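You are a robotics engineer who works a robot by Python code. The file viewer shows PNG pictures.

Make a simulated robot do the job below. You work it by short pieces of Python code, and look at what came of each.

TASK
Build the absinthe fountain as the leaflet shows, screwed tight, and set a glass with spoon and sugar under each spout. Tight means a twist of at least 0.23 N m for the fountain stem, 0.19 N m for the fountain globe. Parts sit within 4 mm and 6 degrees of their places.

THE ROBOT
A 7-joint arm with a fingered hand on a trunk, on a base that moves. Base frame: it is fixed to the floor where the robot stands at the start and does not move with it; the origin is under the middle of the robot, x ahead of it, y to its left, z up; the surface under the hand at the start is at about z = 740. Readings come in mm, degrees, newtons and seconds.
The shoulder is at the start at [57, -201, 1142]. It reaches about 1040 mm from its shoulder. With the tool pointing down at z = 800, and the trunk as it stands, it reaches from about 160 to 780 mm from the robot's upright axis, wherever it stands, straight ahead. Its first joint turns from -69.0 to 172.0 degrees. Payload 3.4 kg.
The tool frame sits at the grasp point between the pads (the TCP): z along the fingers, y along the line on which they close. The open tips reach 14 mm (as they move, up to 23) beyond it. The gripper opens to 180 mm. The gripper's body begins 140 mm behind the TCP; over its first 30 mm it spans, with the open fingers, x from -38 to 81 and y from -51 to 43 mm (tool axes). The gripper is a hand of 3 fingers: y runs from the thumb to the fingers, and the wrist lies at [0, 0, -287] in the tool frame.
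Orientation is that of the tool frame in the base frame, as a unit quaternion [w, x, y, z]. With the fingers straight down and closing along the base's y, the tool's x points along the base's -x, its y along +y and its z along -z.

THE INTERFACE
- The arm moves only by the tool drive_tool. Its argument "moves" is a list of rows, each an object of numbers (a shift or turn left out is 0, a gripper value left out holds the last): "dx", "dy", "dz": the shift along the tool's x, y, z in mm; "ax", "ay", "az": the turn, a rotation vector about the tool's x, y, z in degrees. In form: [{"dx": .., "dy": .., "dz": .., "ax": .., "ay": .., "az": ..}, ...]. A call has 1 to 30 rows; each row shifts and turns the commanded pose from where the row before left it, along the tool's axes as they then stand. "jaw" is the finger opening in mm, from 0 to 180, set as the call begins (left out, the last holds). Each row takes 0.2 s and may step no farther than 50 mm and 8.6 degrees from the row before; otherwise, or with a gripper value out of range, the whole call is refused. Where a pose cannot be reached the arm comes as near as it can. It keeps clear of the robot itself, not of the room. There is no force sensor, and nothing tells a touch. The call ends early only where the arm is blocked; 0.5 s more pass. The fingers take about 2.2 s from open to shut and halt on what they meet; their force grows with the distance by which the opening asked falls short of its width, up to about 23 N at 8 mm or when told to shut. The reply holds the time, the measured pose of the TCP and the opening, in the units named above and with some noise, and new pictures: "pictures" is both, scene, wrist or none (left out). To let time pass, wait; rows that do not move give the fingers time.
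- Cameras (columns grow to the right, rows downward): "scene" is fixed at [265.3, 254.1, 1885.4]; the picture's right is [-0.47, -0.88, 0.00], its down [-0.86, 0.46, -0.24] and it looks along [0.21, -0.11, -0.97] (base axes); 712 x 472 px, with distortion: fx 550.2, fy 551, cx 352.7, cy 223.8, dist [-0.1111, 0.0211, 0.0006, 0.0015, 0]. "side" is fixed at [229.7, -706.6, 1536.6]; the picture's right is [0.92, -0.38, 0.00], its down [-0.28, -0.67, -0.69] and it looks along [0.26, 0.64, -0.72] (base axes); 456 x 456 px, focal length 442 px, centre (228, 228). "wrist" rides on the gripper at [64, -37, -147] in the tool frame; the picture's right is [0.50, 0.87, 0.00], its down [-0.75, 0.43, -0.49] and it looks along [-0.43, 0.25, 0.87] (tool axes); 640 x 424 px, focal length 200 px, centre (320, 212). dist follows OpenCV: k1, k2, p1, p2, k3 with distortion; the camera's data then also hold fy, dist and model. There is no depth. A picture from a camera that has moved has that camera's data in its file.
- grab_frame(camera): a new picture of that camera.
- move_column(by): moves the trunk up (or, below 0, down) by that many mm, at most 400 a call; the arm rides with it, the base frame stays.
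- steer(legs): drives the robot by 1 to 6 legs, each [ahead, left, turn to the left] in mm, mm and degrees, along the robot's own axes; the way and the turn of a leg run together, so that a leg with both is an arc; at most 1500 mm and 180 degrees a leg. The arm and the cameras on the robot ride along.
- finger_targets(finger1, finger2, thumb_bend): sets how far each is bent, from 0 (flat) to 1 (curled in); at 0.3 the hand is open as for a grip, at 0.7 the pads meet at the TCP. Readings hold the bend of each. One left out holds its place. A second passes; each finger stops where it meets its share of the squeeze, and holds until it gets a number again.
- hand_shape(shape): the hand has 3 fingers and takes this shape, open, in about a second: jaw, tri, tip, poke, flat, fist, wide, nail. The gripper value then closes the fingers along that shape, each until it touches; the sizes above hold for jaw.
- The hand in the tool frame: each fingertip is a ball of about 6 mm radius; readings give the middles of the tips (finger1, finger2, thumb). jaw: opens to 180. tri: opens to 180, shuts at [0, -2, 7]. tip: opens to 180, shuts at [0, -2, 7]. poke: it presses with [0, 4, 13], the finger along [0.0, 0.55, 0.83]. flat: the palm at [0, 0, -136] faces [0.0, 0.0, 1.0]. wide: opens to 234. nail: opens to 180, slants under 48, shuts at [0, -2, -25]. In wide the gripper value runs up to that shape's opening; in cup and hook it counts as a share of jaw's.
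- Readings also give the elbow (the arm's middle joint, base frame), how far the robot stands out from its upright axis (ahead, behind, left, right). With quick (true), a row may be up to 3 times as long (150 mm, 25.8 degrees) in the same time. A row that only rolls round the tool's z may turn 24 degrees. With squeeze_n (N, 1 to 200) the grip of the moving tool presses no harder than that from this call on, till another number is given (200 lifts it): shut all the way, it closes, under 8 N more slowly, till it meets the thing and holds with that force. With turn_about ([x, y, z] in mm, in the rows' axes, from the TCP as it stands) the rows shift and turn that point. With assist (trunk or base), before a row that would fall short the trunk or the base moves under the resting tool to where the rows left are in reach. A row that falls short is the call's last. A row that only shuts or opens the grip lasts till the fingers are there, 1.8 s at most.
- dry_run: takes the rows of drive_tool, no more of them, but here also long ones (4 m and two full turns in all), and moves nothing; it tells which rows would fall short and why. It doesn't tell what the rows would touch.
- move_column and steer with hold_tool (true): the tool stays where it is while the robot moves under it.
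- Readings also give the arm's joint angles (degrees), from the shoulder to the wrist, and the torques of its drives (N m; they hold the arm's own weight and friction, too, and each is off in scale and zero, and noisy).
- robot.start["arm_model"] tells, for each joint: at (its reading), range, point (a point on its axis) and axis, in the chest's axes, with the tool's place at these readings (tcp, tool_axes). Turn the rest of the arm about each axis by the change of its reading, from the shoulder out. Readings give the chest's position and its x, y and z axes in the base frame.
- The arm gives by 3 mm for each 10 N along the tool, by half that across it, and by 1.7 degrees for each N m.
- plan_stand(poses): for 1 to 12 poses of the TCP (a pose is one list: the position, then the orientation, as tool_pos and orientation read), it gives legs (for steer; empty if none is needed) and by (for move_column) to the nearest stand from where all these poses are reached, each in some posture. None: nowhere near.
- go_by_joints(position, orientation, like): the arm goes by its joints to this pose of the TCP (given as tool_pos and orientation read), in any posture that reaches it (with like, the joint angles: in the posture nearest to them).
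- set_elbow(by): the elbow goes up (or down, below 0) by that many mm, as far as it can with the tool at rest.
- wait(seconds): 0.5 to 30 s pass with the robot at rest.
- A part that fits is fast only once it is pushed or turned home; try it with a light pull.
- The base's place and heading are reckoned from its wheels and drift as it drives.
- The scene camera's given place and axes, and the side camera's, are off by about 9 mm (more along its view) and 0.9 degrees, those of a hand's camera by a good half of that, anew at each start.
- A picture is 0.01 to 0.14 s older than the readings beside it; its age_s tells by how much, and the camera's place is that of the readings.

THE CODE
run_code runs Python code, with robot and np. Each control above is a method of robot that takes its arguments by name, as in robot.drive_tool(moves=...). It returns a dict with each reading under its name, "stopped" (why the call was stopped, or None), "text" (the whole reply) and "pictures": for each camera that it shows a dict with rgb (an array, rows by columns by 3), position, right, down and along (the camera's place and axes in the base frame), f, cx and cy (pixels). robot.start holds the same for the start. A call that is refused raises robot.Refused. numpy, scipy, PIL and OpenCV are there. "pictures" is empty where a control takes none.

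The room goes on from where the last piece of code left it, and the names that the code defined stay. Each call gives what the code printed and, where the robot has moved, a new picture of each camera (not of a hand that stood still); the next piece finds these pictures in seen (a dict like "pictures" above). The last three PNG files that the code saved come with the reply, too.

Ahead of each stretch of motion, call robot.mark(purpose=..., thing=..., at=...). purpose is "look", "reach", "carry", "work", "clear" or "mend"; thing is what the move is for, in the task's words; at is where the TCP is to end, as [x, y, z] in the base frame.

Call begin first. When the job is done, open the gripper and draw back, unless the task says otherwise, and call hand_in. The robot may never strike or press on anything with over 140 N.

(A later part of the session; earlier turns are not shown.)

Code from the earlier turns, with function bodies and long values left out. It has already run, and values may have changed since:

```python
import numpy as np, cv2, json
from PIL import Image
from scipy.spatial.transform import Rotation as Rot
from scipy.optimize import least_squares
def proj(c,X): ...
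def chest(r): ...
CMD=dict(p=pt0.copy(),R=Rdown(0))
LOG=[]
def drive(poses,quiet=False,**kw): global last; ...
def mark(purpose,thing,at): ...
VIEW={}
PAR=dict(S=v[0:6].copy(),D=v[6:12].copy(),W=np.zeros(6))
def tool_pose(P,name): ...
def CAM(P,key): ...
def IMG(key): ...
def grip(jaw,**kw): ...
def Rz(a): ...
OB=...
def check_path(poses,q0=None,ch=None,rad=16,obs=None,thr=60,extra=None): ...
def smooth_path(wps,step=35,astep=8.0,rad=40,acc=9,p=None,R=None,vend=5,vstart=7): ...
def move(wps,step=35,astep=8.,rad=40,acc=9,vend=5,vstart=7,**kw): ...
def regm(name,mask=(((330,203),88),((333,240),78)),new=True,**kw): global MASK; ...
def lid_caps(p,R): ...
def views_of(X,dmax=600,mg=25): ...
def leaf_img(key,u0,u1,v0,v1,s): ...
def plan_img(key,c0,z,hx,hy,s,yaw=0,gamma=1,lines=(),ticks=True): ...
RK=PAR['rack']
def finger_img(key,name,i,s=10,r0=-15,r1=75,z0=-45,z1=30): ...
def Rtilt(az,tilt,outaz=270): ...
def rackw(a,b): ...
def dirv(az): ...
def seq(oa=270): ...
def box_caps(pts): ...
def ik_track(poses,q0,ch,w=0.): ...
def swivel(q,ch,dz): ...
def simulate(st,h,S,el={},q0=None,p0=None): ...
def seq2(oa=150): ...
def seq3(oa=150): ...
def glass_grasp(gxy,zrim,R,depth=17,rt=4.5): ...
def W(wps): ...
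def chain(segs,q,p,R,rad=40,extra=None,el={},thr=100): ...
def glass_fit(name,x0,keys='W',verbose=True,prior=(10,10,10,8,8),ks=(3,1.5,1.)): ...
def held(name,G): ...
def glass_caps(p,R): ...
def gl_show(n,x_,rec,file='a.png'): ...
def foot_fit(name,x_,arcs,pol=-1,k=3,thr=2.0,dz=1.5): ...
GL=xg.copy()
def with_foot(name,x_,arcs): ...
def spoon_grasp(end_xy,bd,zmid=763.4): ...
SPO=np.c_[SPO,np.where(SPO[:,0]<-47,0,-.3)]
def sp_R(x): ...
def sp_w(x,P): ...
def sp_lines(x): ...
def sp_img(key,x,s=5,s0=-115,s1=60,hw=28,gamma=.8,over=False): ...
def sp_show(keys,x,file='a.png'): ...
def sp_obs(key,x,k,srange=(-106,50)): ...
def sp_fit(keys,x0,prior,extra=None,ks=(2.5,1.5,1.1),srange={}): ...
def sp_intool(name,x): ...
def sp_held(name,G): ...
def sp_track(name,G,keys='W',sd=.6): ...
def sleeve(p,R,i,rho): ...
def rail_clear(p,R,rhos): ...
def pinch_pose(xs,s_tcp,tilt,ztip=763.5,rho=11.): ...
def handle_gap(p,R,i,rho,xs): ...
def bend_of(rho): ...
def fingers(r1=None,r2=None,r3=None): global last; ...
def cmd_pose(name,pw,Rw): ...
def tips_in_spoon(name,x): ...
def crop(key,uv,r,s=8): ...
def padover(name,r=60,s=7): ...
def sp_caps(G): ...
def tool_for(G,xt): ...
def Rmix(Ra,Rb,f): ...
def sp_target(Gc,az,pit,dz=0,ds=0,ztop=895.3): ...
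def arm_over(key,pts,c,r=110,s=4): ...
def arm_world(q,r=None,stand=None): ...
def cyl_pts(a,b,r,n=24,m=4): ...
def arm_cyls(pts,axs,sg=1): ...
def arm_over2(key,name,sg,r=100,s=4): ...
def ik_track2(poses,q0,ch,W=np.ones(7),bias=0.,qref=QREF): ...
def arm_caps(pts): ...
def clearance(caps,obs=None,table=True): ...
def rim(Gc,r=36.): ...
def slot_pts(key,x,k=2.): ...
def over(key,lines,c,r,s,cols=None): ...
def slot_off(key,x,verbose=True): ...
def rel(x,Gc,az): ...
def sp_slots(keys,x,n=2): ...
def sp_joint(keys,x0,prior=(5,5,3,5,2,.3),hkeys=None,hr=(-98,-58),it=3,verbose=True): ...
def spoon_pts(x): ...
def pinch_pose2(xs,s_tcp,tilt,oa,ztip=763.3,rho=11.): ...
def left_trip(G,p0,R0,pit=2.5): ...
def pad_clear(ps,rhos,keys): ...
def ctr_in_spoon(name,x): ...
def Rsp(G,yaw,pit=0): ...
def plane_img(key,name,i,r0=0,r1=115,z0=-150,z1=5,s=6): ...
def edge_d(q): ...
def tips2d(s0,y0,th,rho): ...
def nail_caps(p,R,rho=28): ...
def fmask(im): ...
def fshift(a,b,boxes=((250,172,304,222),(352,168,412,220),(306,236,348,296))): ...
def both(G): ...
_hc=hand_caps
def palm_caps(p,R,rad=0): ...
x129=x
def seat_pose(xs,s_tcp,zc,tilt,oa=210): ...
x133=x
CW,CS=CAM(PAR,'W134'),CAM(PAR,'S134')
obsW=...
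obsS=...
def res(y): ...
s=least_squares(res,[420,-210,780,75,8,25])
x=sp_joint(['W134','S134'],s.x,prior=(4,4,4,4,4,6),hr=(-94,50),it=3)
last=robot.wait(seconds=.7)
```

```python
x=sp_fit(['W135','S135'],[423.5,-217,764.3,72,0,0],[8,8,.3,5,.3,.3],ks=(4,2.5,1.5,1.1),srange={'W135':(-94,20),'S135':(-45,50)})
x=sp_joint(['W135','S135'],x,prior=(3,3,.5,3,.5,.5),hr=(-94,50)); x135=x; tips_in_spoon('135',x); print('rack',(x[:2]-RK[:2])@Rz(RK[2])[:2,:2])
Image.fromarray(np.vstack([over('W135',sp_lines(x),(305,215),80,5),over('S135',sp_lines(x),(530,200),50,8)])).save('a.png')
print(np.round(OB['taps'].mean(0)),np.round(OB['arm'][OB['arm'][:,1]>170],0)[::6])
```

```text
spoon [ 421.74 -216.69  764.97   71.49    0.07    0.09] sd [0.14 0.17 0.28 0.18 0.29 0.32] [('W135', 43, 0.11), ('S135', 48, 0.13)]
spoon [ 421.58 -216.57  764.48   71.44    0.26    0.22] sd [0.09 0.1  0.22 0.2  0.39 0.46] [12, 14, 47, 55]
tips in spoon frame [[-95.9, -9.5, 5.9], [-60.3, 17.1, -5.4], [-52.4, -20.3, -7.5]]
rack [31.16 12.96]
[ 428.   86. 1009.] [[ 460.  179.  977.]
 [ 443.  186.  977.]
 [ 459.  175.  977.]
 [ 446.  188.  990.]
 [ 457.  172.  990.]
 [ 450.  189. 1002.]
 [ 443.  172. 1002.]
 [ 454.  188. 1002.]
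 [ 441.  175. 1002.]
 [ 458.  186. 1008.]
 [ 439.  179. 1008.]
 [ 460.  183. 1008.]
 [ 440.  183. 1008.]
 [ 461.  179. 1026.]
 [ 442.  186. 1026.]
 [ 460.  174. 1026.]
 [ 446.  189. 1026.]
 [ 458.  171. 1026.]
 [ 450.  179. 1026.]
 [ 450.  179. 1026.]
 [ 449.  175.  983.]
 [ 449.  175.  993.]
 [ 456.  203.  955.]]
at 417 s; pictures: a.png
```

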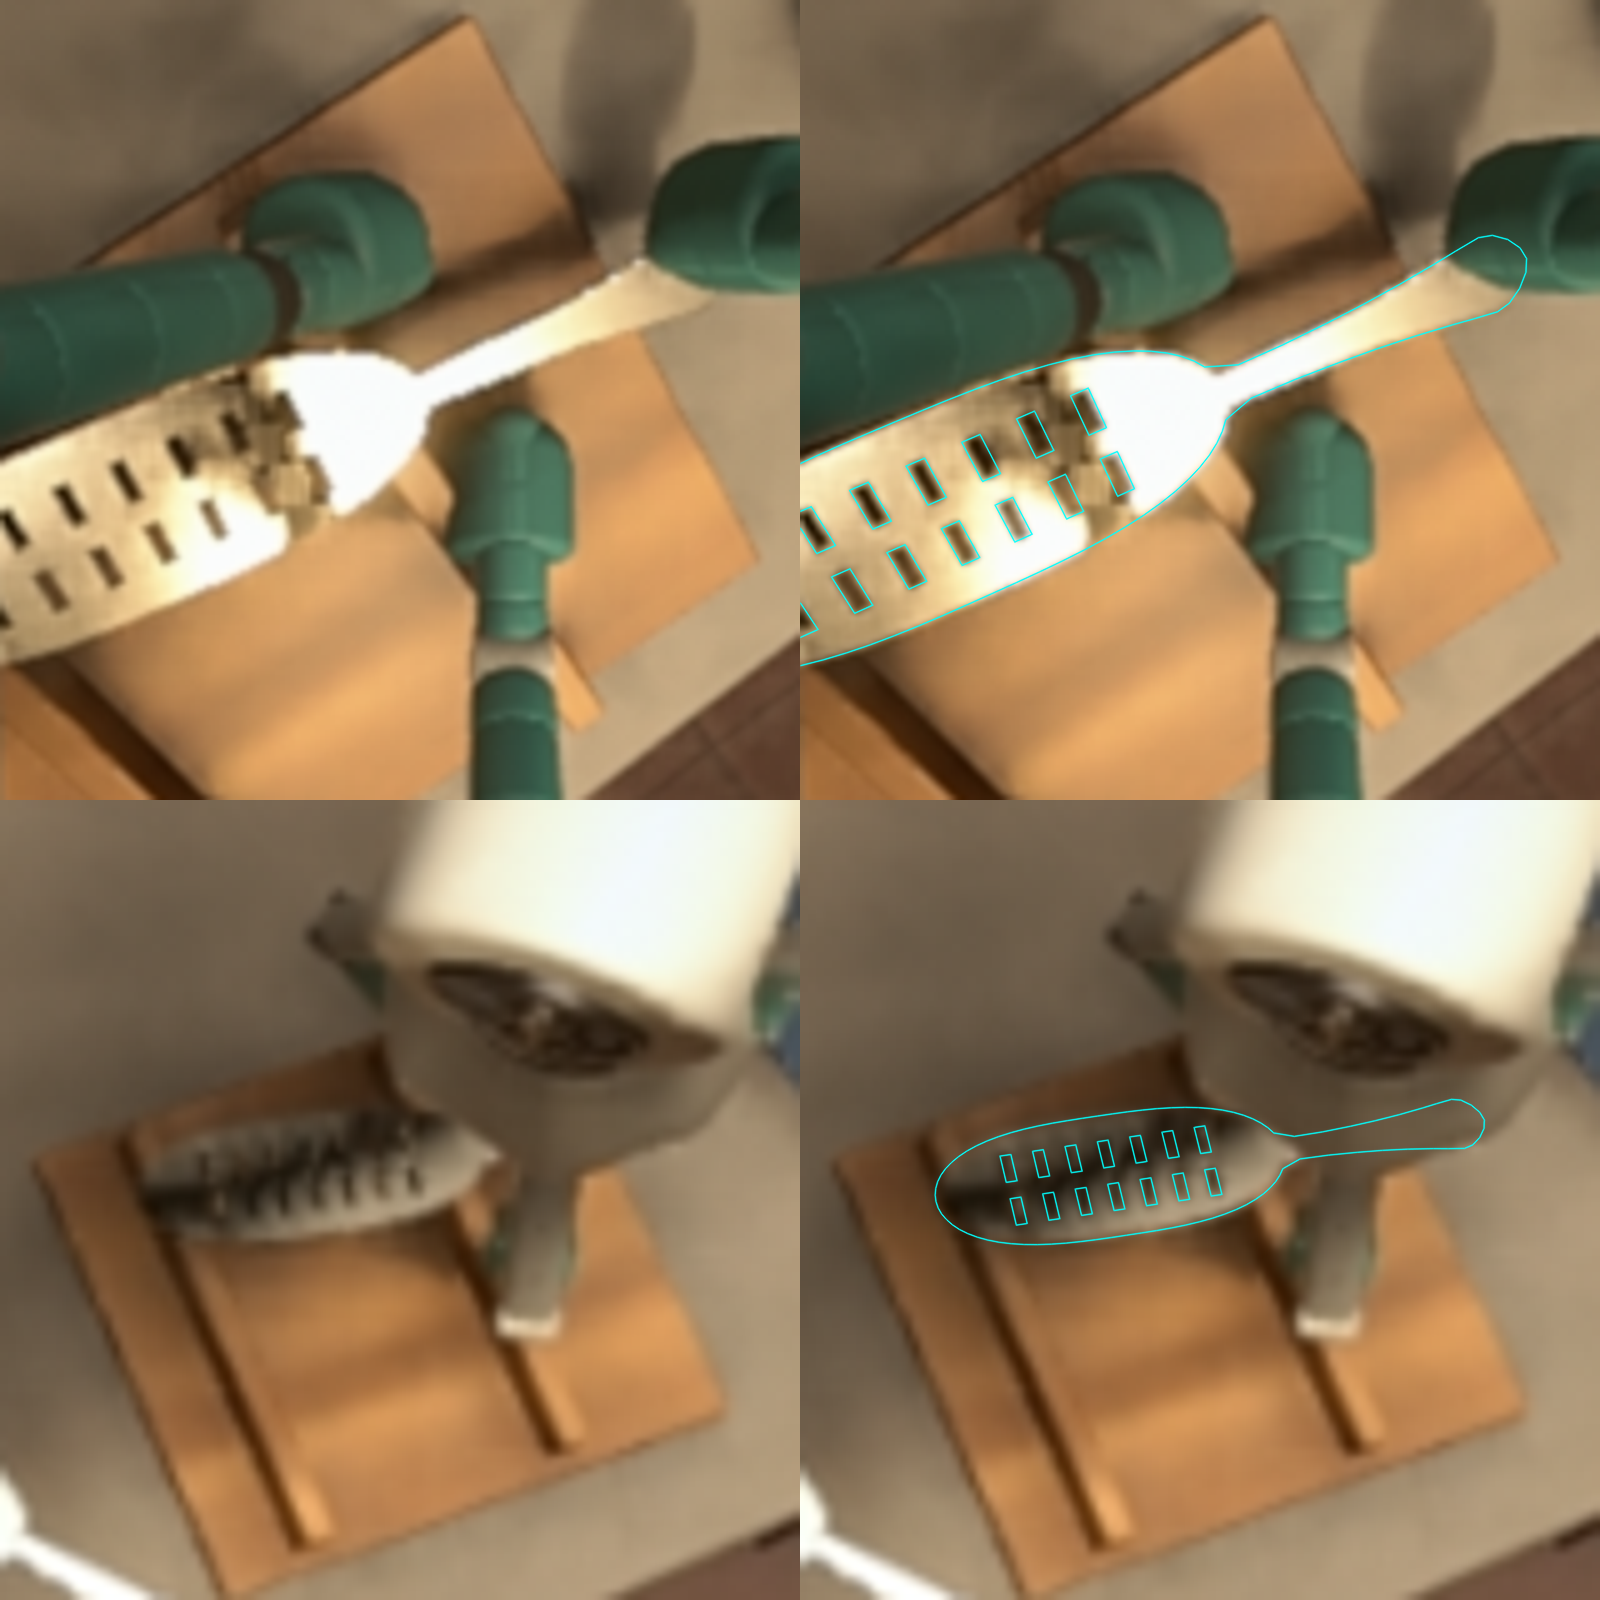

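```python
xs4=np.r_[x135[:2],764.4,x135[3],0,0]
G4=sp_intool('129',x129)
# finer obstacles: taps as balls on shanks
def ball(c,r,n=400):
    i=np.arange(n)+.5; ph=np.arccos(1-2*i/n); t=np.pi*(1+5**.5)*i; return c+r*np.c_[np.cos(t)*np.sin(ph),np.sin(t)*np.sin(ph),np.cos(ph)]
TL=OB['taps'][OB['taps'][:,1]>86].mean(0); TR=OB['taps'][OB['taps'][:,1]<86].mean(0); print(TL,TR)
OBF=dict(OB); OBF['arm']=OB['arm'][(OB['arm'][:,2]<1004)|(np.abs(OB['arm'][:,1]-86)<60)]
OBF['taps']=np.vstack([ball(np.r_[T[:2],1014],11.5) for T in(TL,TR)])
def palm44(p,R,rad=0): return [(p+R@[0,0,-136],p+R@[0,0,-195],44,'C:hand'),(p+R@[0,0,-195],p+R@[0,0,-290],42,'C:flange'),(p+R@[66,-40,-160],p+R@[66,-40,-160],24,'cam')]
def place_x(Gc,az,pit,rol,dz=0,ds=0,dy=0,ztop=895.0):
    """spoon pivoted nose-up about the near rim (s=-36)"""
    xl=np.r_[Gc[:2]+ds*dirv(az)[:2]+dy*dirv(az+90)[:2],ztop+dz,az,0,0]; pin=sp_w(xl,[-36,0,0])[0]; x=np.r_[0,0,0,az,pit,rol]; x[:3]=pin-sp_w(x,[-36,0,0])[0]; return x
hand_caps=palm44
for pit,rol in [(4,0),(5,-1.5),(6,-1.5),(7,-2),(8,-2),(8,0)]:
    pT,RT=tool_for(G4,place_x(GL,-58.6,pit,rol)); tr=ik_track(W([(pT,RT)]),[85,5,-123,92,-95,75,-130],chest(last))
    print(pit,rol,pT,'lean',np.round(-RT[:2,2]*57.3,1)); check_path(W([(pT,RT)]),q0=tr[0][0],obs=OBF,extra=lambda p,R:nail_caps(p,R,28),thr=60)
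hand_caps=_hc
```

```text
[ 450.    178.71 1009.17] [ 406.16   -6.48 1009.17]
4 0 [451.05 221.22 875.25] lean [1.2 5.6]
n 1 max ik err 0.0 end q [  84.   11. -123.   98. -101.   63. -135.] elbow [ 476.  -52. 1355.] min elbow z 1355
{'arm': (13, 'C:hand', 0), 'globe': (53, 'C:hand', 0), 'taps': (1, 'C:hand', 0), 'gL': (-1, 'pad', 0)}
5 -1.5 [450.76 220.63 875.43] lean [2.  7.2]
n 1 max ik err 0.0 end q [  84.   10. -123.   96. -100.   65. -135.] elbow [ 477.  -45. 1354.] min elbow z 1354
{'arm': (15, 'C:hand', 0), 'globe': (58, 'C:hand', 0), 'taps': (4, 'C:hand', 0), 'gL': (-1, 'pad', 0)}
6 -1.5 [450.94 220.34 875.73] lean [1.5 8. ]
n 1 max ik err 0.0 end q [  84.    9. -123.   96. -100.   66. -135.] elbow [ 478.  -40. 1355.] min elbow z 1355
{'arm': (16, 'C:hand', 0), 'taps': (6, 'C:hand', 0), 'gL': (0, 'pad', 0)}
7 -2 [450.96 219.96 876.01] lean [1.4 9.1]
n 1 max ik err 0.0 end q [  84.    8. -123.   96. -100.   67. -134.] elbow [ 479.  -35. 1355.] min elbow z 1355
{'arm': (18, 'C:hand', 0), 'taps': (8, 'C:hand', 0), 'gL': (0, 'pad', 0)}
8 -2 [451.13 219.68 876.32] lean [ 0.9 10. ]
n 1 max ik err 0.0 end q [  84.    8. -123.   96. -100.   67. -133.] elbow [ 480.  -30. 1355.] min elbow z 1355
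{'arm': (20, 'C:hand', 0), 'taps': (10, 'C:hand', 0), 'gL': (1, 'pad', 0)}
8 0 [451.74 220.08 876.48] lean [-0.9  8.9]
n 1 max ik err 0.0 end q [  84.    8. -123.   98. -102.   66. -131.] elbow [ 480.  -33. 1358.] min elbow z 1358
{'arm': (18, 'C:hand', 0), 'taps': (8, 'C:hand', 0), 'gL': (2, 'pad', 0)}
at 417 s; pictures: none, as the robot has not moved
```

```python
print({k:v for k,v in last.items() if k not in('pictures','text')})
print(xs4, G4)
print(list(OB.keys()), list(OBF.keys()))
from PIL import Image
Image.fromarray(np.clip(IMG('S135')['rgb'],0,255).astype(np.uint8)).resize((1424,944)).save('a.png')
Image.fromarray(np.clip(IMG('W135')['rgb'],0,255).astype(np.uint8)).resize((1280,848)).save('b.png')
Image.fromarray(np.clip(IMG('D135')['rgb'],0,255).astype(np.uint8)).resize((912,912)).save('c.png')
```

```text
{'stopped': None, 'clock': 417.2, 'tool_pos': [403.0, -280.2, 767.9], 'orientation': [0.143, 0.825, -0.542, 0.069], 'finger_gap': 31.1, 'shape': 'fingers', 'bend': [0.59, 0.63, 0.63], 'fingertips': [[26.9, 16.1, 8.5], [-18.6, 11.4, 6.4], [0.0, -22.1, 8.3]], 'joint angles': [58.1, 67.4, -105.7, 91.5, -125.7, 58.3, 15.9], 'joint torques': [10.52, 9.45, 4.93, 0.02, 0.31, 0.2, 0.03], 'elbow': [218.6, -326.1, 1313.8], 'trunk travel left (down, up)': [-519.0, 23.0], 'robot x, y, heading': [103.7, 233.8, -5.1], 'stands out': [451.0, 288.0, 271.0, 624.0], 'chest position': [104.1, 224.5, 1412.2], 'chest axes': [[0.9962, -0.0868, -0.0023], [0.0868, 0.9962, 0.0057], [0.0018, -0.0059, 1.0]]}
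[ 421.58 -216.57  764.4    71.44    0.      0.  ] (array([-19.05,  -9.88, -20.45]), array([[-0.98, -0.18,  0.01],
       [-0.18,  0.98, -0.07],
       [ 0.  , -0.07, -1.  ]]))
['stem', 'arm', 'leaf', 'marble', 'rail', 'wall', 'globe', 'taps', 'gL', 'rack', 'gR', 'spR'] ['stem', 'arm', 'leaf', 'marble', 'rail', 'wall', 'globe', 'taps', 'gL', 'rack', 'gR', 'spR']
at 417 s; pictures: a.png, b.png, c.png
```

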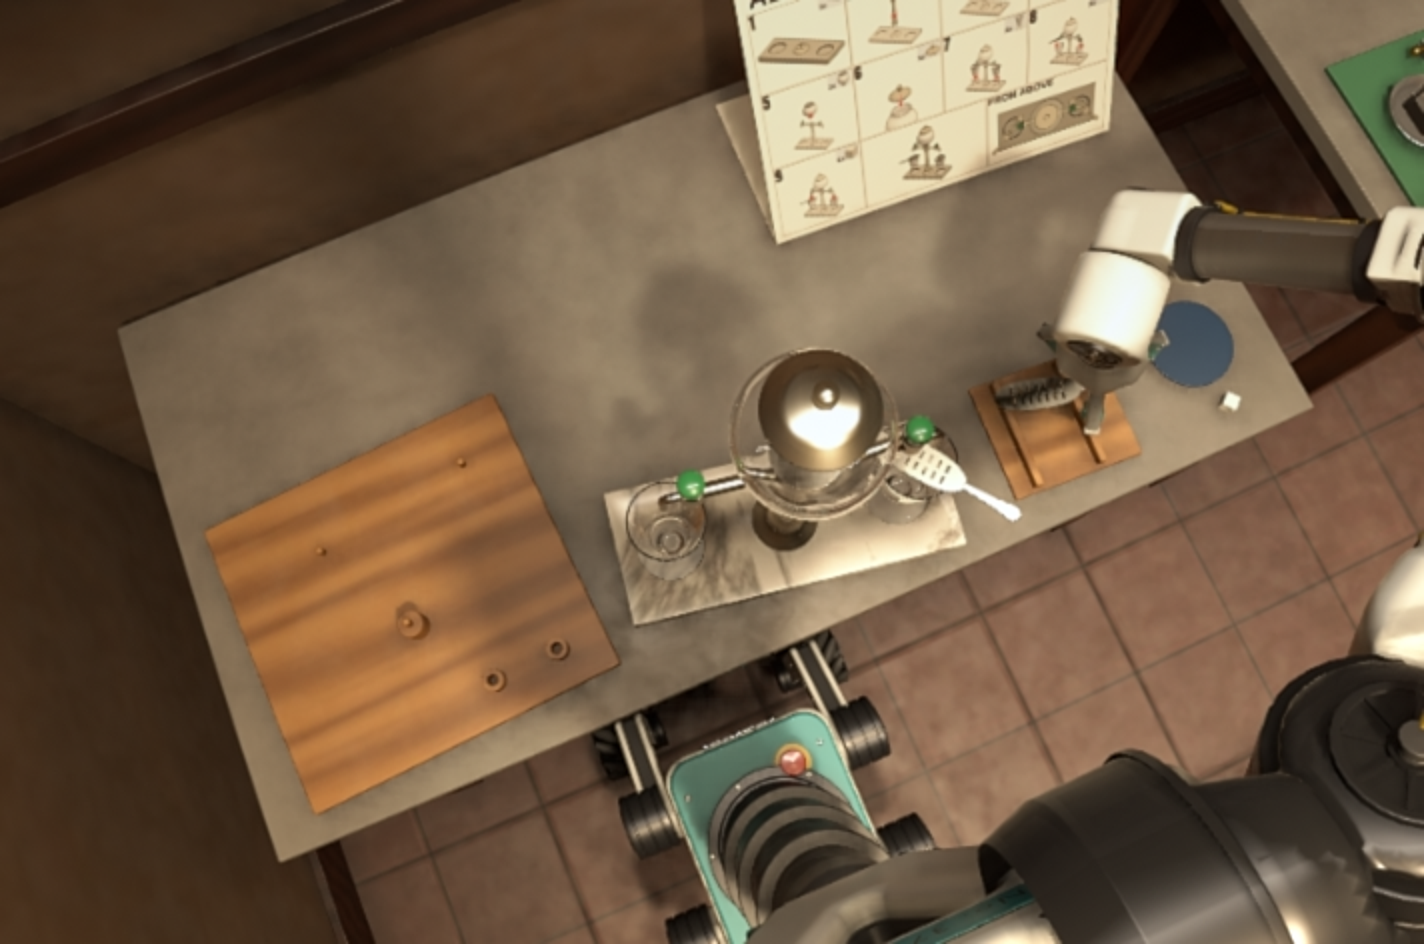

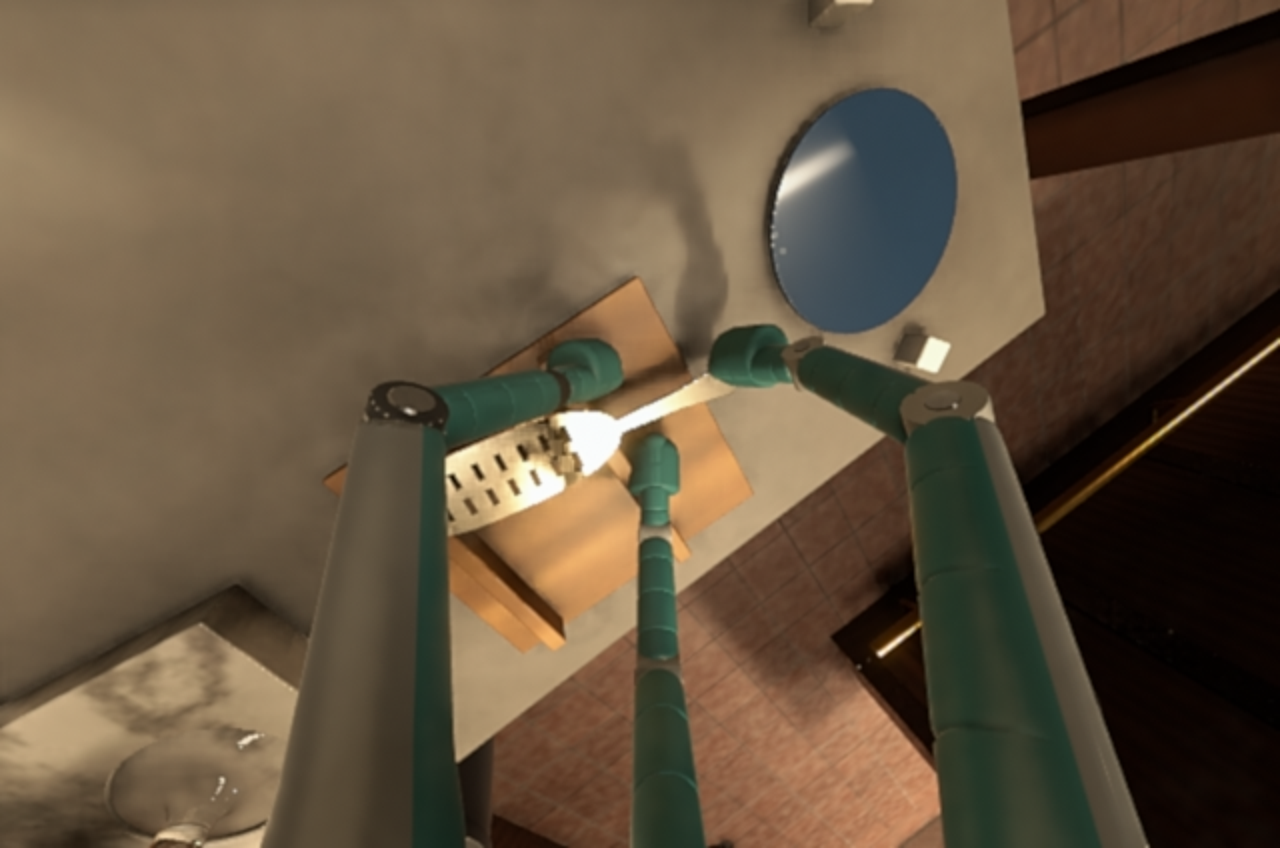

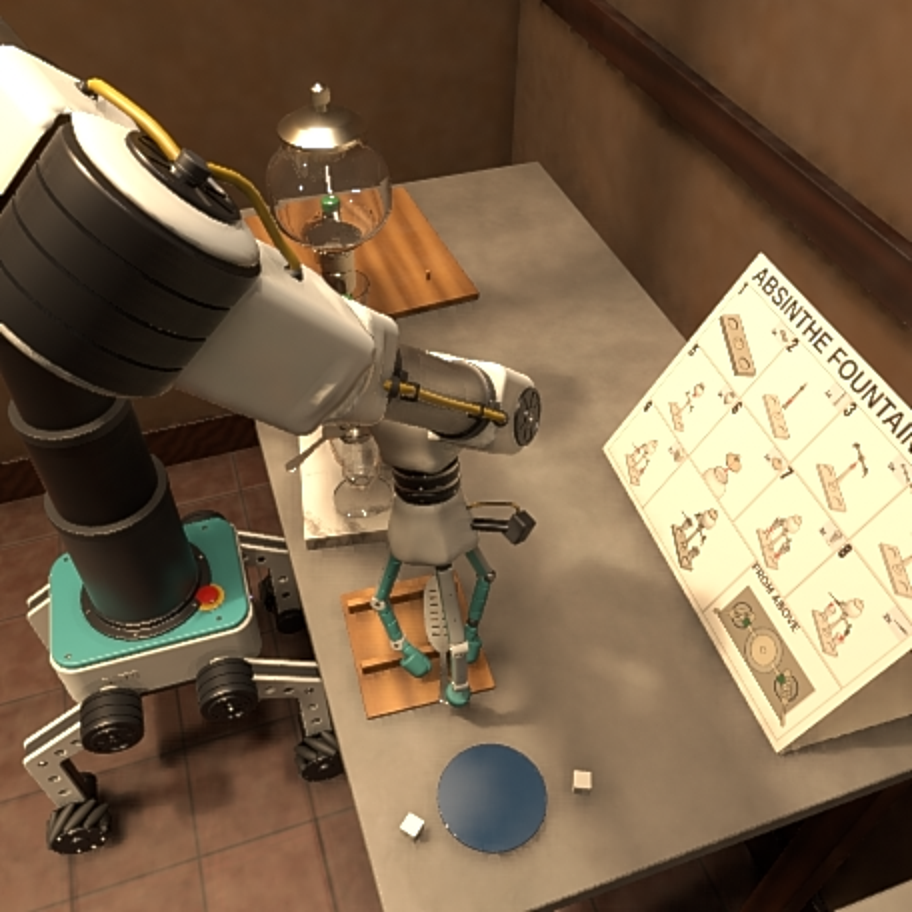

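```python
xs=xs4.copy()
Rn=Rtilt(xs[3]+10.5,0,180)
print(Rn)
# look at the earlier good nail grip
for i,(c,r) in enumerate(LOG[-40:]):
    if r['shape']=='nail': print(len(LOG)-40+i,r['clock'],r['tool_pos'],r['finger_gap'],r['fingertips'])
pc=sp_w(xs,[-21,6.2,0])[0]; print(pc)
p0,R0=tool_pose(PAR,'135'); print(p0,R0)
wps=[(p0+[0,0,30],R0),(np.r_[pc[:2],800],Rn)]
ps=smooth_path(W(wps),step=25,rad=20)
tr=check_path(ps,rad=30)
```

```text
[[-0.14 -0.99 -0.  ]
 [-0.99  0.14 -0.  ]
 [ 0.    0.   -1.  ]]
134 385.2 [605.6, -114.8, 801.0] 43.6 [[25.2, 14.2, -25.3], [-24.4, 14.0, -25.5], [0.6, -27.3, -25.0]]
135 387.3 [591.4, -76.2, 736.1] 43.6 [[25.2, 14.2, -25.3], [-24.4, 14.0, -25.5], [0.6, -27.3, -25.0]]
136 388.6 [591.7, -75.4, 729.6] 43.6 [[25.2, 14.2, -25.3], [-24.4, 14.0, -25.5], [0.6, -27.3, -25.0]]
137 389.5 [589.8, -75.3, 726.4] 43.6 [[25.2, 14.2, -25.3], [-24.4, 14.0, -25.5], [0.6, -27.3, -25.0]]
138 390.5 [591.7, -74.4, 723.1] 43.6 [[25.2, 14.2, -25.3], [-24.4, 14.0, -25.5], [0.6, -27.3, -25.0]]
139 391.4 [592.4, -75.1, 721.5] 43.6 [[25.2, 14.2, -25.3], [-24.4, 14.0, -25.5], [0.6, -27.3, -25.0]]
140 392.0 [592.8, -74.8, 721.1] 44.0 [[24.2, 13.3, -23.8], [-24.4, 14.0, -25.5], [0.6, -27.3, -25.0]]
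141 392.8 [592.5, -73.9, 721.0] 35.6 [[20.4, 11.4, -25.7], [-19.8, 12.1, -25.3], [0.2, -23.4, -26.2]]
142 393.9 [591.6, -74.5, 735.7] 34.2 [[19.4, 11.5, -24.5], [-17.8, 10.7, -25.7], [-0.1, -23.6, -25.4]]
143 398.7 [403.1, -233.5, 757.3] 33.4 [[18.6, 11.3, -24.6], [-18.0, 11.6, -25.7], [-0.1, -23.6, -25.4]]
144 400.2 [402.9, -232.7, 743.8] 33.4 [[18.6, 11.3, -24.6], [-18.0, 11.6, -25.7], [-0.1, -23.6, -25.4]]
145 401.3 [403.4, -232.7, 744.2] 47.1 [[25.9, 15.3, -25.0], [-24.8, 15.1, -24.9], [0.5, -29.5, -24.0]]
146 403.8 [403.5, -281.5, 799.3] 47.1 [[25.9, 15.3, -25.0], [-24.8, 15.1, -24.9], [0.5, -29.5, -24.0]]
[ 409.02 -234.5   764.4 ]
[ 404.28 -278.32  768.1 ] [[ 0.4  -0.91 -0.04]
 [-0.87 -0.37 -0.31]
 [ 0.27  0.16 -0.95]]
n 8 max ik err 0.0 end q [  56.   75. -101.   91. -102.   47.   25.] elbow [ 174. -344. 1335.] min elbow z 1313
{'rack': (-2, 'tip', 0), 'table': (16, 'tip', 0)}
at 417 s; pictures: none, as the robot has not moved
```

```python
mark('mend','absinthe spoon',np.r_[pc[:2],743])
r=drive(ps)
last=robot.hand_shape(shape='nail'); print(last['fingertips'],last['finger_gap'],last['stopped'])
r=grip(43,squeeze_n=200)
regm('136',mask=(((330,215),100),))
x=sp_joint(['W136','S136','D136'],xs4); print(x)
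Image.fromarray(over('W136',sp_lines(x),x[:3],110,4)).save('a.png')
```

```text
t 419.4 pos [408.7, -237.8, 799.4] err [ 1.13 -0.76 -0.6 ] rot [ 0.08 -0.09 -0.01] gap 31.2 stop None
   q [54.9, 75.9, -99.3, 92.6, -103.9, 47.4, 26.0] tau [8.28, 11.96, 6.33, 0.54, 0.53, -0.03, 0.03]
[[65.7, 37.6, 8.4], [-66.5, 37.9, 7.6], [-0.1, -77.4, 7.9]] 142.8 None
t 422.7 pos [408.5, -237.8, 799.4] err [ 0.93 -0.76 -0.6 ] rot [ 0.08 -0.09  0.08] gap 42.5 stop None
   q [54.9, 76.0, -99.3, 92.6, -103.9, 47.4, 26.0] tau [8.54, 10.79, 4.82, 0.48, 0.57, 0.11, 0.0]
   [[24.1, 14.0, -25.9], [-23.6, 14.4, -25.1], [-0.5, -28.4, -24.7]] [0.65, 0.65, 0.48]
136 edges ['mar0', 'mar2', 'rack1', 'rack2', 'tab0', 'tab3'] stand [1.08 2.29 0.04] dv [-0.32 -0.72  0.49 -0.05  0.01  0.01]
 tool [ 409.22 -235.77  799.83] cmd(world) [ 409.02 -234.52  800.  ] tilt [0.02 0.03] yaw 82.0
spoon [ 421.59 -216.68  764.11   71.22    0.39   -0.01] sd [0.09 0.11 0.23 0.15 0.51 0.3 ] [14, 22, 20, 14, 2, 14]
[ 421.59 -216.68  764.11   71.22    0.39   -0.01]
at 423 s; pictures: scene, wrist, side, a.png
```

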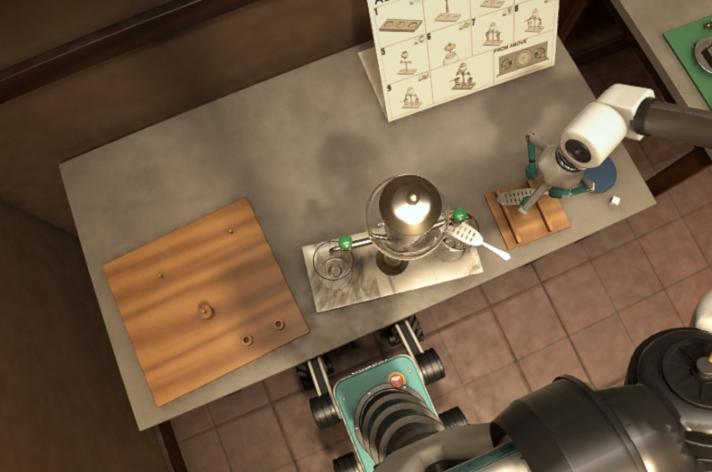

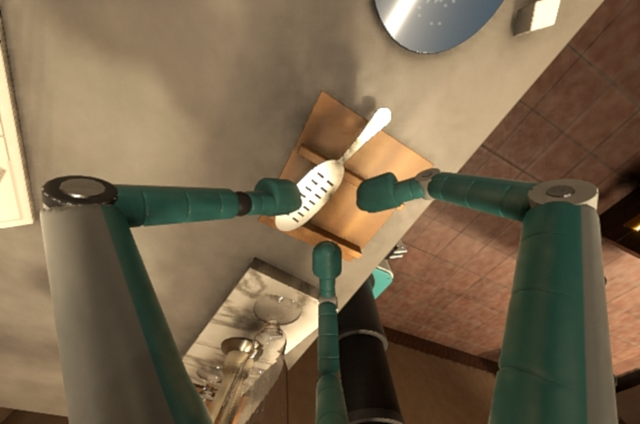

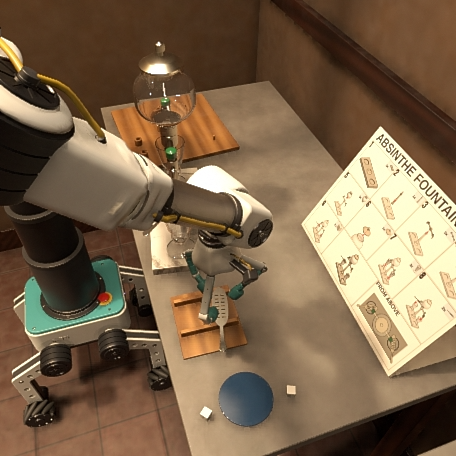

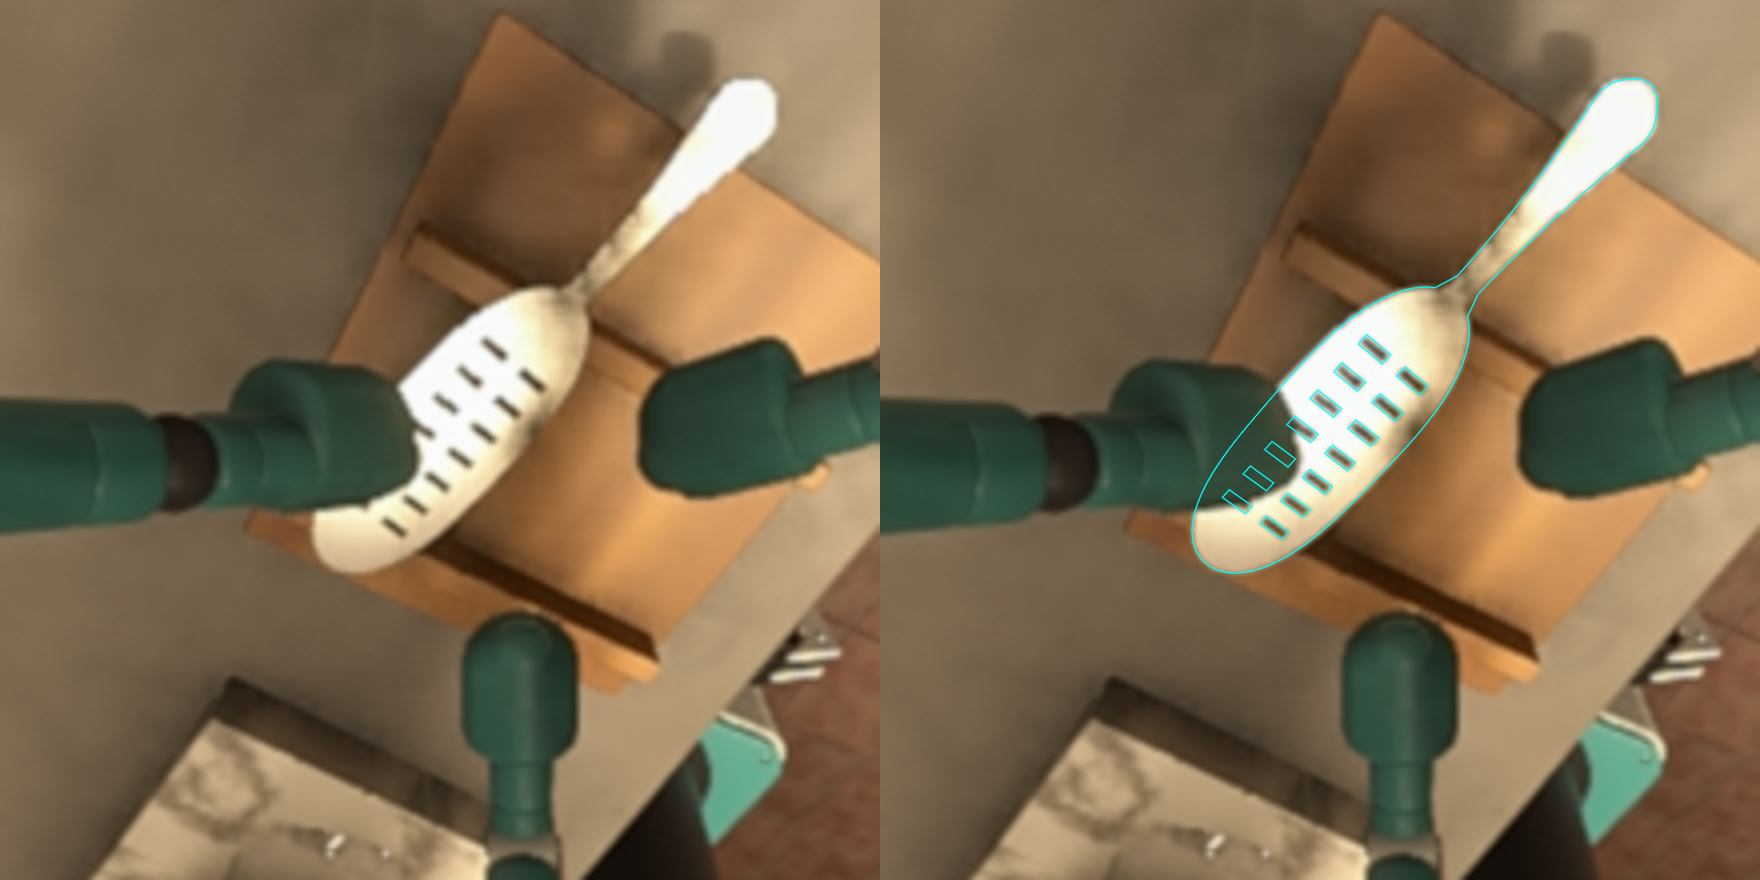

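```python
xs=np.r_[x[:2],764.3,71.3,0,0]
T=np.array(last['fingertips'])
for ang in (-1.1,0,1.1):
    Rn2=Rtilt(xs[3]+10.5,0,180)@Rot.from_euler('x',ang,degrees=True).as_matrix()
    pc=sp_w(xs,[-21,6.2,0])[0]; pt=pc+[0,0,3.5]-Rn2@[0,0,-25.2]
    Q=(pt+T@Rn2.T-xs[:3])@sp_R(xs); print(ang,pt,np.round(Q,1).tolist())
print(SPO.round(1).tolist())
```

```text
-1.1 [ 408.51 -234.52  742.6 ] [[-47.2, 15.6, 4.5], [-0.4, 24.7, 3.7], [-15.3, -21.6, 2.5]]
0 [ 408.99 -234.59  742.6 ] [[-47.2, 15.6, 4.2], [-0.4, 24.7, 3.4], [-15.3, -21.6, 3.0]]
1.1 [ 409.47 -234.66  742.6 ] [[-47.2, 15.6, 3.9], [-0.4, 24.7, 3.1], [-15.3, -21.6, 3.5]]
[[-105.0, 0.0, 0.0], [-104.3, 2.3, 0.0], [-102.5, 4.6, 0.0], [-100.0, 6.4, 0.0], [-97.5, 7.0, 0.0], [-93.0, 6.4, 0.0], [-89.0, 5.8, 0.0], [-82.0, 4.9, 0.0], [-75.0, 4.2, 0.0], [-68.0, 3.7, 0.0], [-60.0, 3.3, 0.0], [-52.0, 3.2, 0.0], [-46.8, 5.1, -0.3], [-45.6, 6.7, -0.3], [-44.0, 8.3, -0.3], [-42.1, 9.8, -0.3], [-39.8, 11.1, -0.3], [-37.3, 12.3, -0.3], [-34.5, 13.4, -0.3], [-31.4, 14.3, -0.3], [-28.0, 15.1, -0.3], [-24.5, 15.7, -0.3], [-20.7, 16.1, -0.3], [-16.9, 16.4, -0.3], [-12.8, 16.6, -0.3], [-8.7, 16.8, -0.3], [-4.5, 16.8, -0.3], [-0.3, 16.8, -0.3], [3.9, 16.8, -0.3], [8.1, 16.8, -0.3], [12.3, 16.7, -0.3], [16.3, 16.5, -0.3], [20.2, 16.2, -0.3], [24.0, 15.7, -0.3], [27.6, 15.2, -0.3], [30.9, 14.4, -0.3], [34.1, 13.5, -0.3], [36.9, 12.5, -0.3], [39.5, 11.3, -0.3], [41.8, 10.0, -0.3], [43.7, 8.5, -0.3], [45.4, 7.0, -0.3], [46.6, 5.3, -0.3], [47.6, 3.6, -0.3], [48.1, 1.8, -0.3], [48.3, 0.0, -0.3], [48.1, -1.8, -0.3], [47.6, -3.6, -0.3], [46.6, -5.3, -0.3], [45.4, -7.0, -0.3], [43.7, -8.5, -0.3], [41.8, -10.0, -0.3], [39.5, -11.3, -0.3], [36.9, -12.5, -0.3], [34.1, -13.5, -0.3], [30.9, -14.4, -0.3], [27.6, -15.2, -0.3], [24.0, -15.7, -0.3], [20.2, -16.2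, -0.3], [16.3, -16.5, -0.3], [12.3, -16.7, -0.3], [8.1, -16.8, -0.3], [3.9, -16.8, -0.3], [-0.3, -16.8, -0.3], [-4.5, -16.8, -0.3], [-8.7, -16.8, -0.3], [-12.8, -16.6, -0.3], [-16.9, -16.4, -0.3], [-20.7, -16.1, -0.3], [-24.5, -15.7, -0.3], [-28.0, -15.1, -0.3], [-31.4, -14.3, -0.3], [-34.5, -13.4, -0.3], [-37.3, -12.3, -0.3], [-39.8, -11.1, -0.3], [-42.1, -9.8, -0.3], [-44.0, -8.3, -0.3], [-45.6, -6.7, -0.3], [-46.8, -5.1, -0.3], [-52.0, -3.2, 0.0], [-60.0, -3.3, 0.0], [-68.0, -3.7, 0.0], [-75.0, -4.2, 0.0], [-82.0, -4.9, 0.0], [-89.0, -5.8, 0.0], [-93.0, -6.4, 0.0], [-97.5, -7.0, 0.0], [-100.0, -6.4, 0.0], [-102.5, -4.6, 0.0], [-104.3, -2.3, 0.0], [-105.0, -0.0, 0.0]]
at 423 s; pictures: none, as the robot has not moved
```

```python
Rn2=Rtilt(xs[3]+10.5,0,180)@Rot.from_euler('x',1.6,degrees=True).as_matrix()
pc=sp_w(xs,[-21,5.4,0])[0]; ptn=pc+[0,0,3.6]-Rn2@[0,0,-25.2]
print(np.round((ptn+T@Rn2.T-xs[:3])@sp_R(xs),1).tolist())
p,R=cmd_pose('136',ptn+[0,0,8],Rn2)
r=move([(p,R)],step=18,acc=6,vend=3)
regm('137',mask=(((330,215),100),))
x=sp_joint(['W136','W137','S136','D137'],xs,prior=(5,5,.3,5,.3,.3)); Q=tips_in_spoon('137',x)
Image.fromarray(over('W137',sp_lines(x),x[:3],110,4)).save('a.png')
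```

```text
[[-47.3, 14.8, 3.9], [-0.4, 23.9, 3.1], [-15.3, -22.4, 3.9]]
t 424.3 pos [409.1, -237.2, 750.6] err [ 0.3  -0.99 -0.28] rot [-0.02 -0.05 -0.08] gap 42.6 stop None
   q [53.2, 71.3, -103.6, 86.8, -104.8, 40.1, 27.6] tau [8.88, 11.1, 4.73, -0.04, 0.53, 0.01, 0.08]
137 edges ['mar0', 'mar1', 'mar2', 'rack0', 'rack1', 'rack2', 'tab0'] stand [1.07 2.29 0.04] dv [-0.52  0.09  0.36 -0.04 -0.   -0.03]
 tool [ 410.24 -234.82  750.96] cmd(world) [ 410.23 -233.69  750.88] tilt [ 1.64 -0.27] yaw 81.6
spoon [ 421.72 -216.63  764.26   71.24    0.06   -0.09] sd [0.05 0.09 0.15 0.1  0.23 0.3 ] [14, 28, 22, 28, 14, 14, 2, 12]
tips in spoon frame [[-47.2, 15.2, 12.3], [-0.4, 24.1, 11.4], [-15.4, -22.1, 12.2]]
at 424 s; pictures: scene, wrist, side, a.png
```

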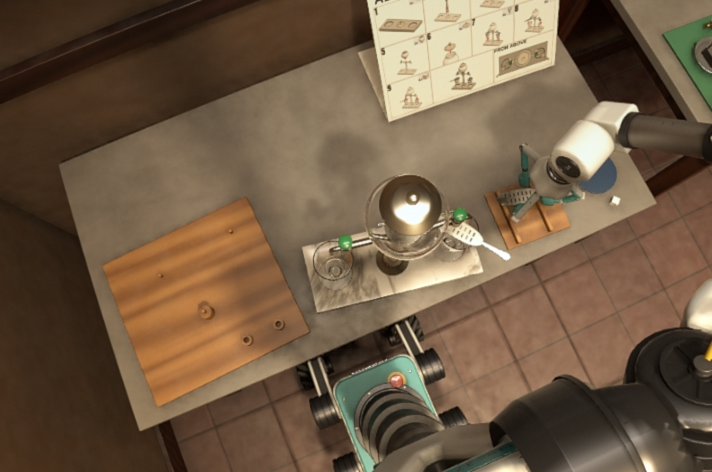

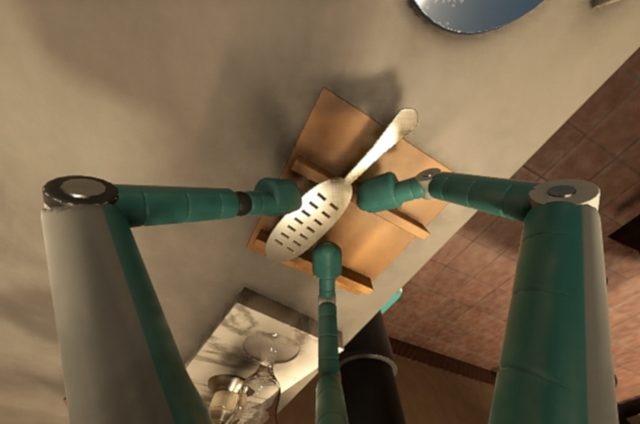

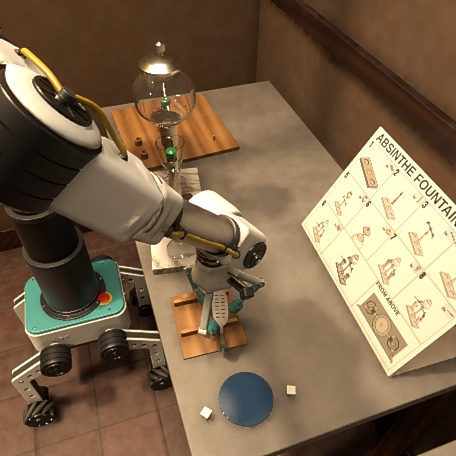

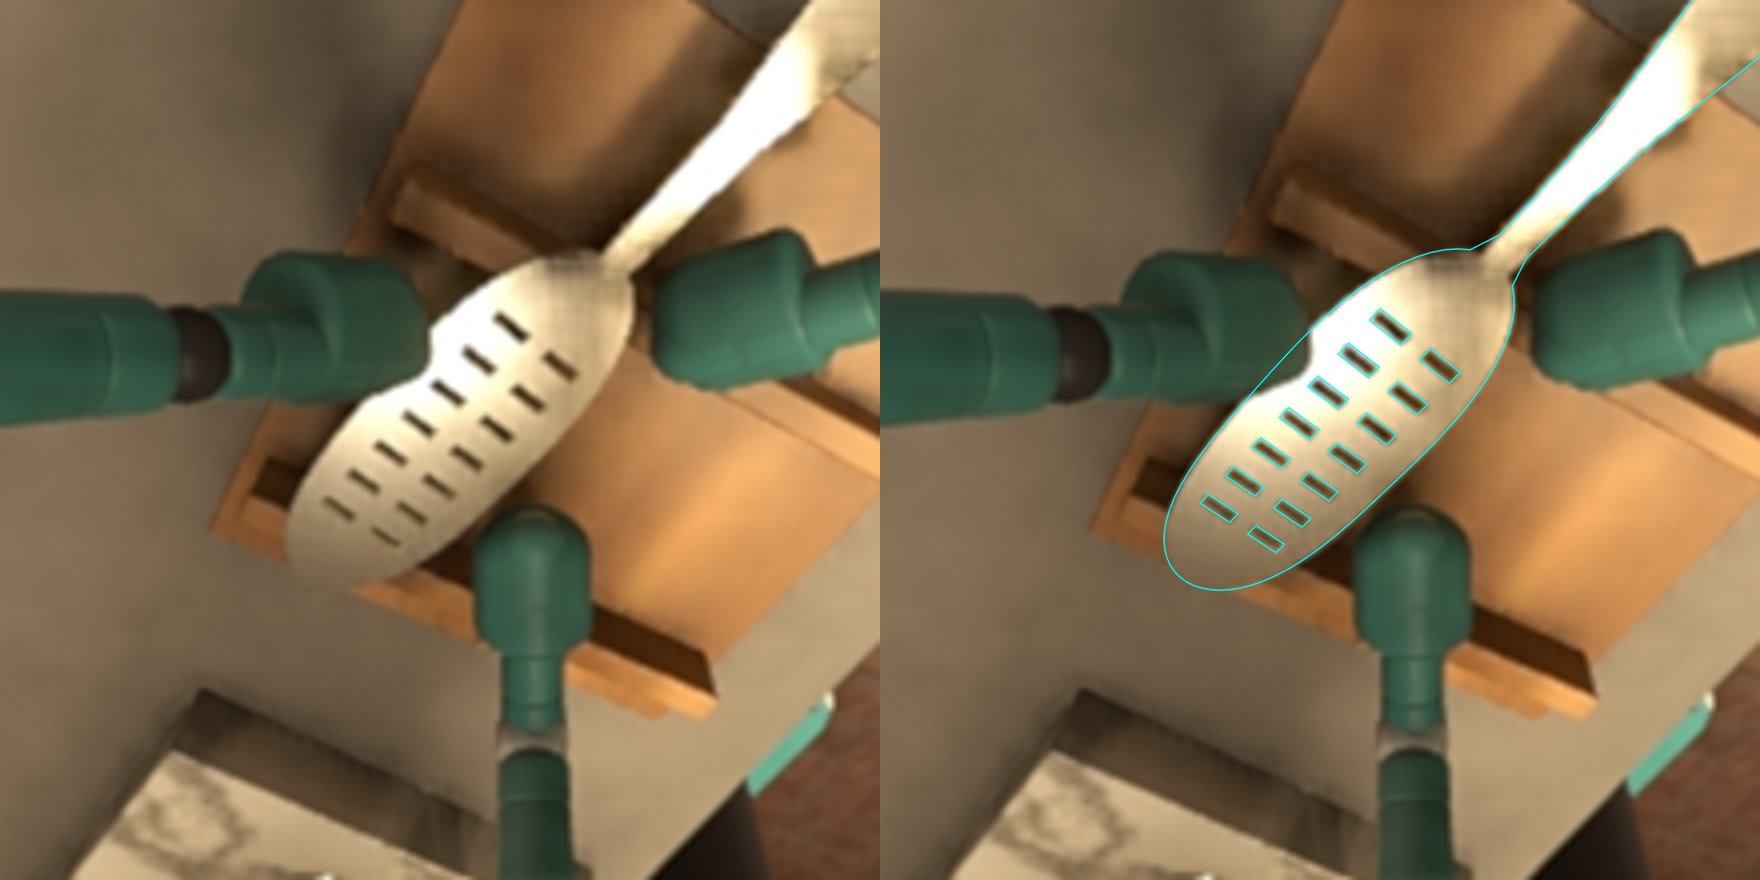

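```python
xs=x.copy()
p0=CMD['p'].copy(); R=CMD['R']
r=drive([(p0+[0,0,-d],R) for d in (3,5.5,7.3,8.4)])
regm('138',mask=(((330,215),100),))
x=sp_joint(['W138','D138','S138'],xs,prior=(5,5,.3,5,2,2)); Q=tips_in_spoon('138',x); print(last['fingertips'])
Image.fromarray(over('W138',sp_lines(x),x[:3],110,4)).save('a.png')
```

```text
t 425.3 pos [409.6, -236.6, 744.7] err [ 0.8  -0.39  2.22] rot [-0.02 -0.05 -0.08] gap 42.6 stop None
   q [52.5, 70.5, -103.6, 85.7, -104.7, 39.3, 27.5] tau [8.49, 10.82, 4.99, 0.01, 0.41, 0.02, 0.0]
138 edges ['mar0', 'mar1', 'mar2', 'rack0', 'rack1', 'rack2', 'tab0'] stand [1.07 2.29 0.04] dv [-0.05 -0.04 -0.    0.02 -0.03  0.05]
 tool [ 410.27 -234.54  743.83] cmd(world) [ 410.23 -233.69  742.48] tilt [ 1.64 -0.25] yaw 81.6
spoon [ 421.74 -216.57  764.13   71.29   -0.19   -0.92] sd [0.06 0.1  0.16 0.14 0.34 0.82] [28, 28, 18, 14, 11, 2]
tips in spoon frame [[-47.1, 15.2, 5.3], [-0.2, 24.1, 4.8], [-15.3, -22.1, 4.8]]
[[24.1, 14.0, -25.9], [-23.6, 14.4, -25.1], [-0.5, -28.4, -24.7]]
at 425 s; pictures: scene, wrist, side, a.png
```

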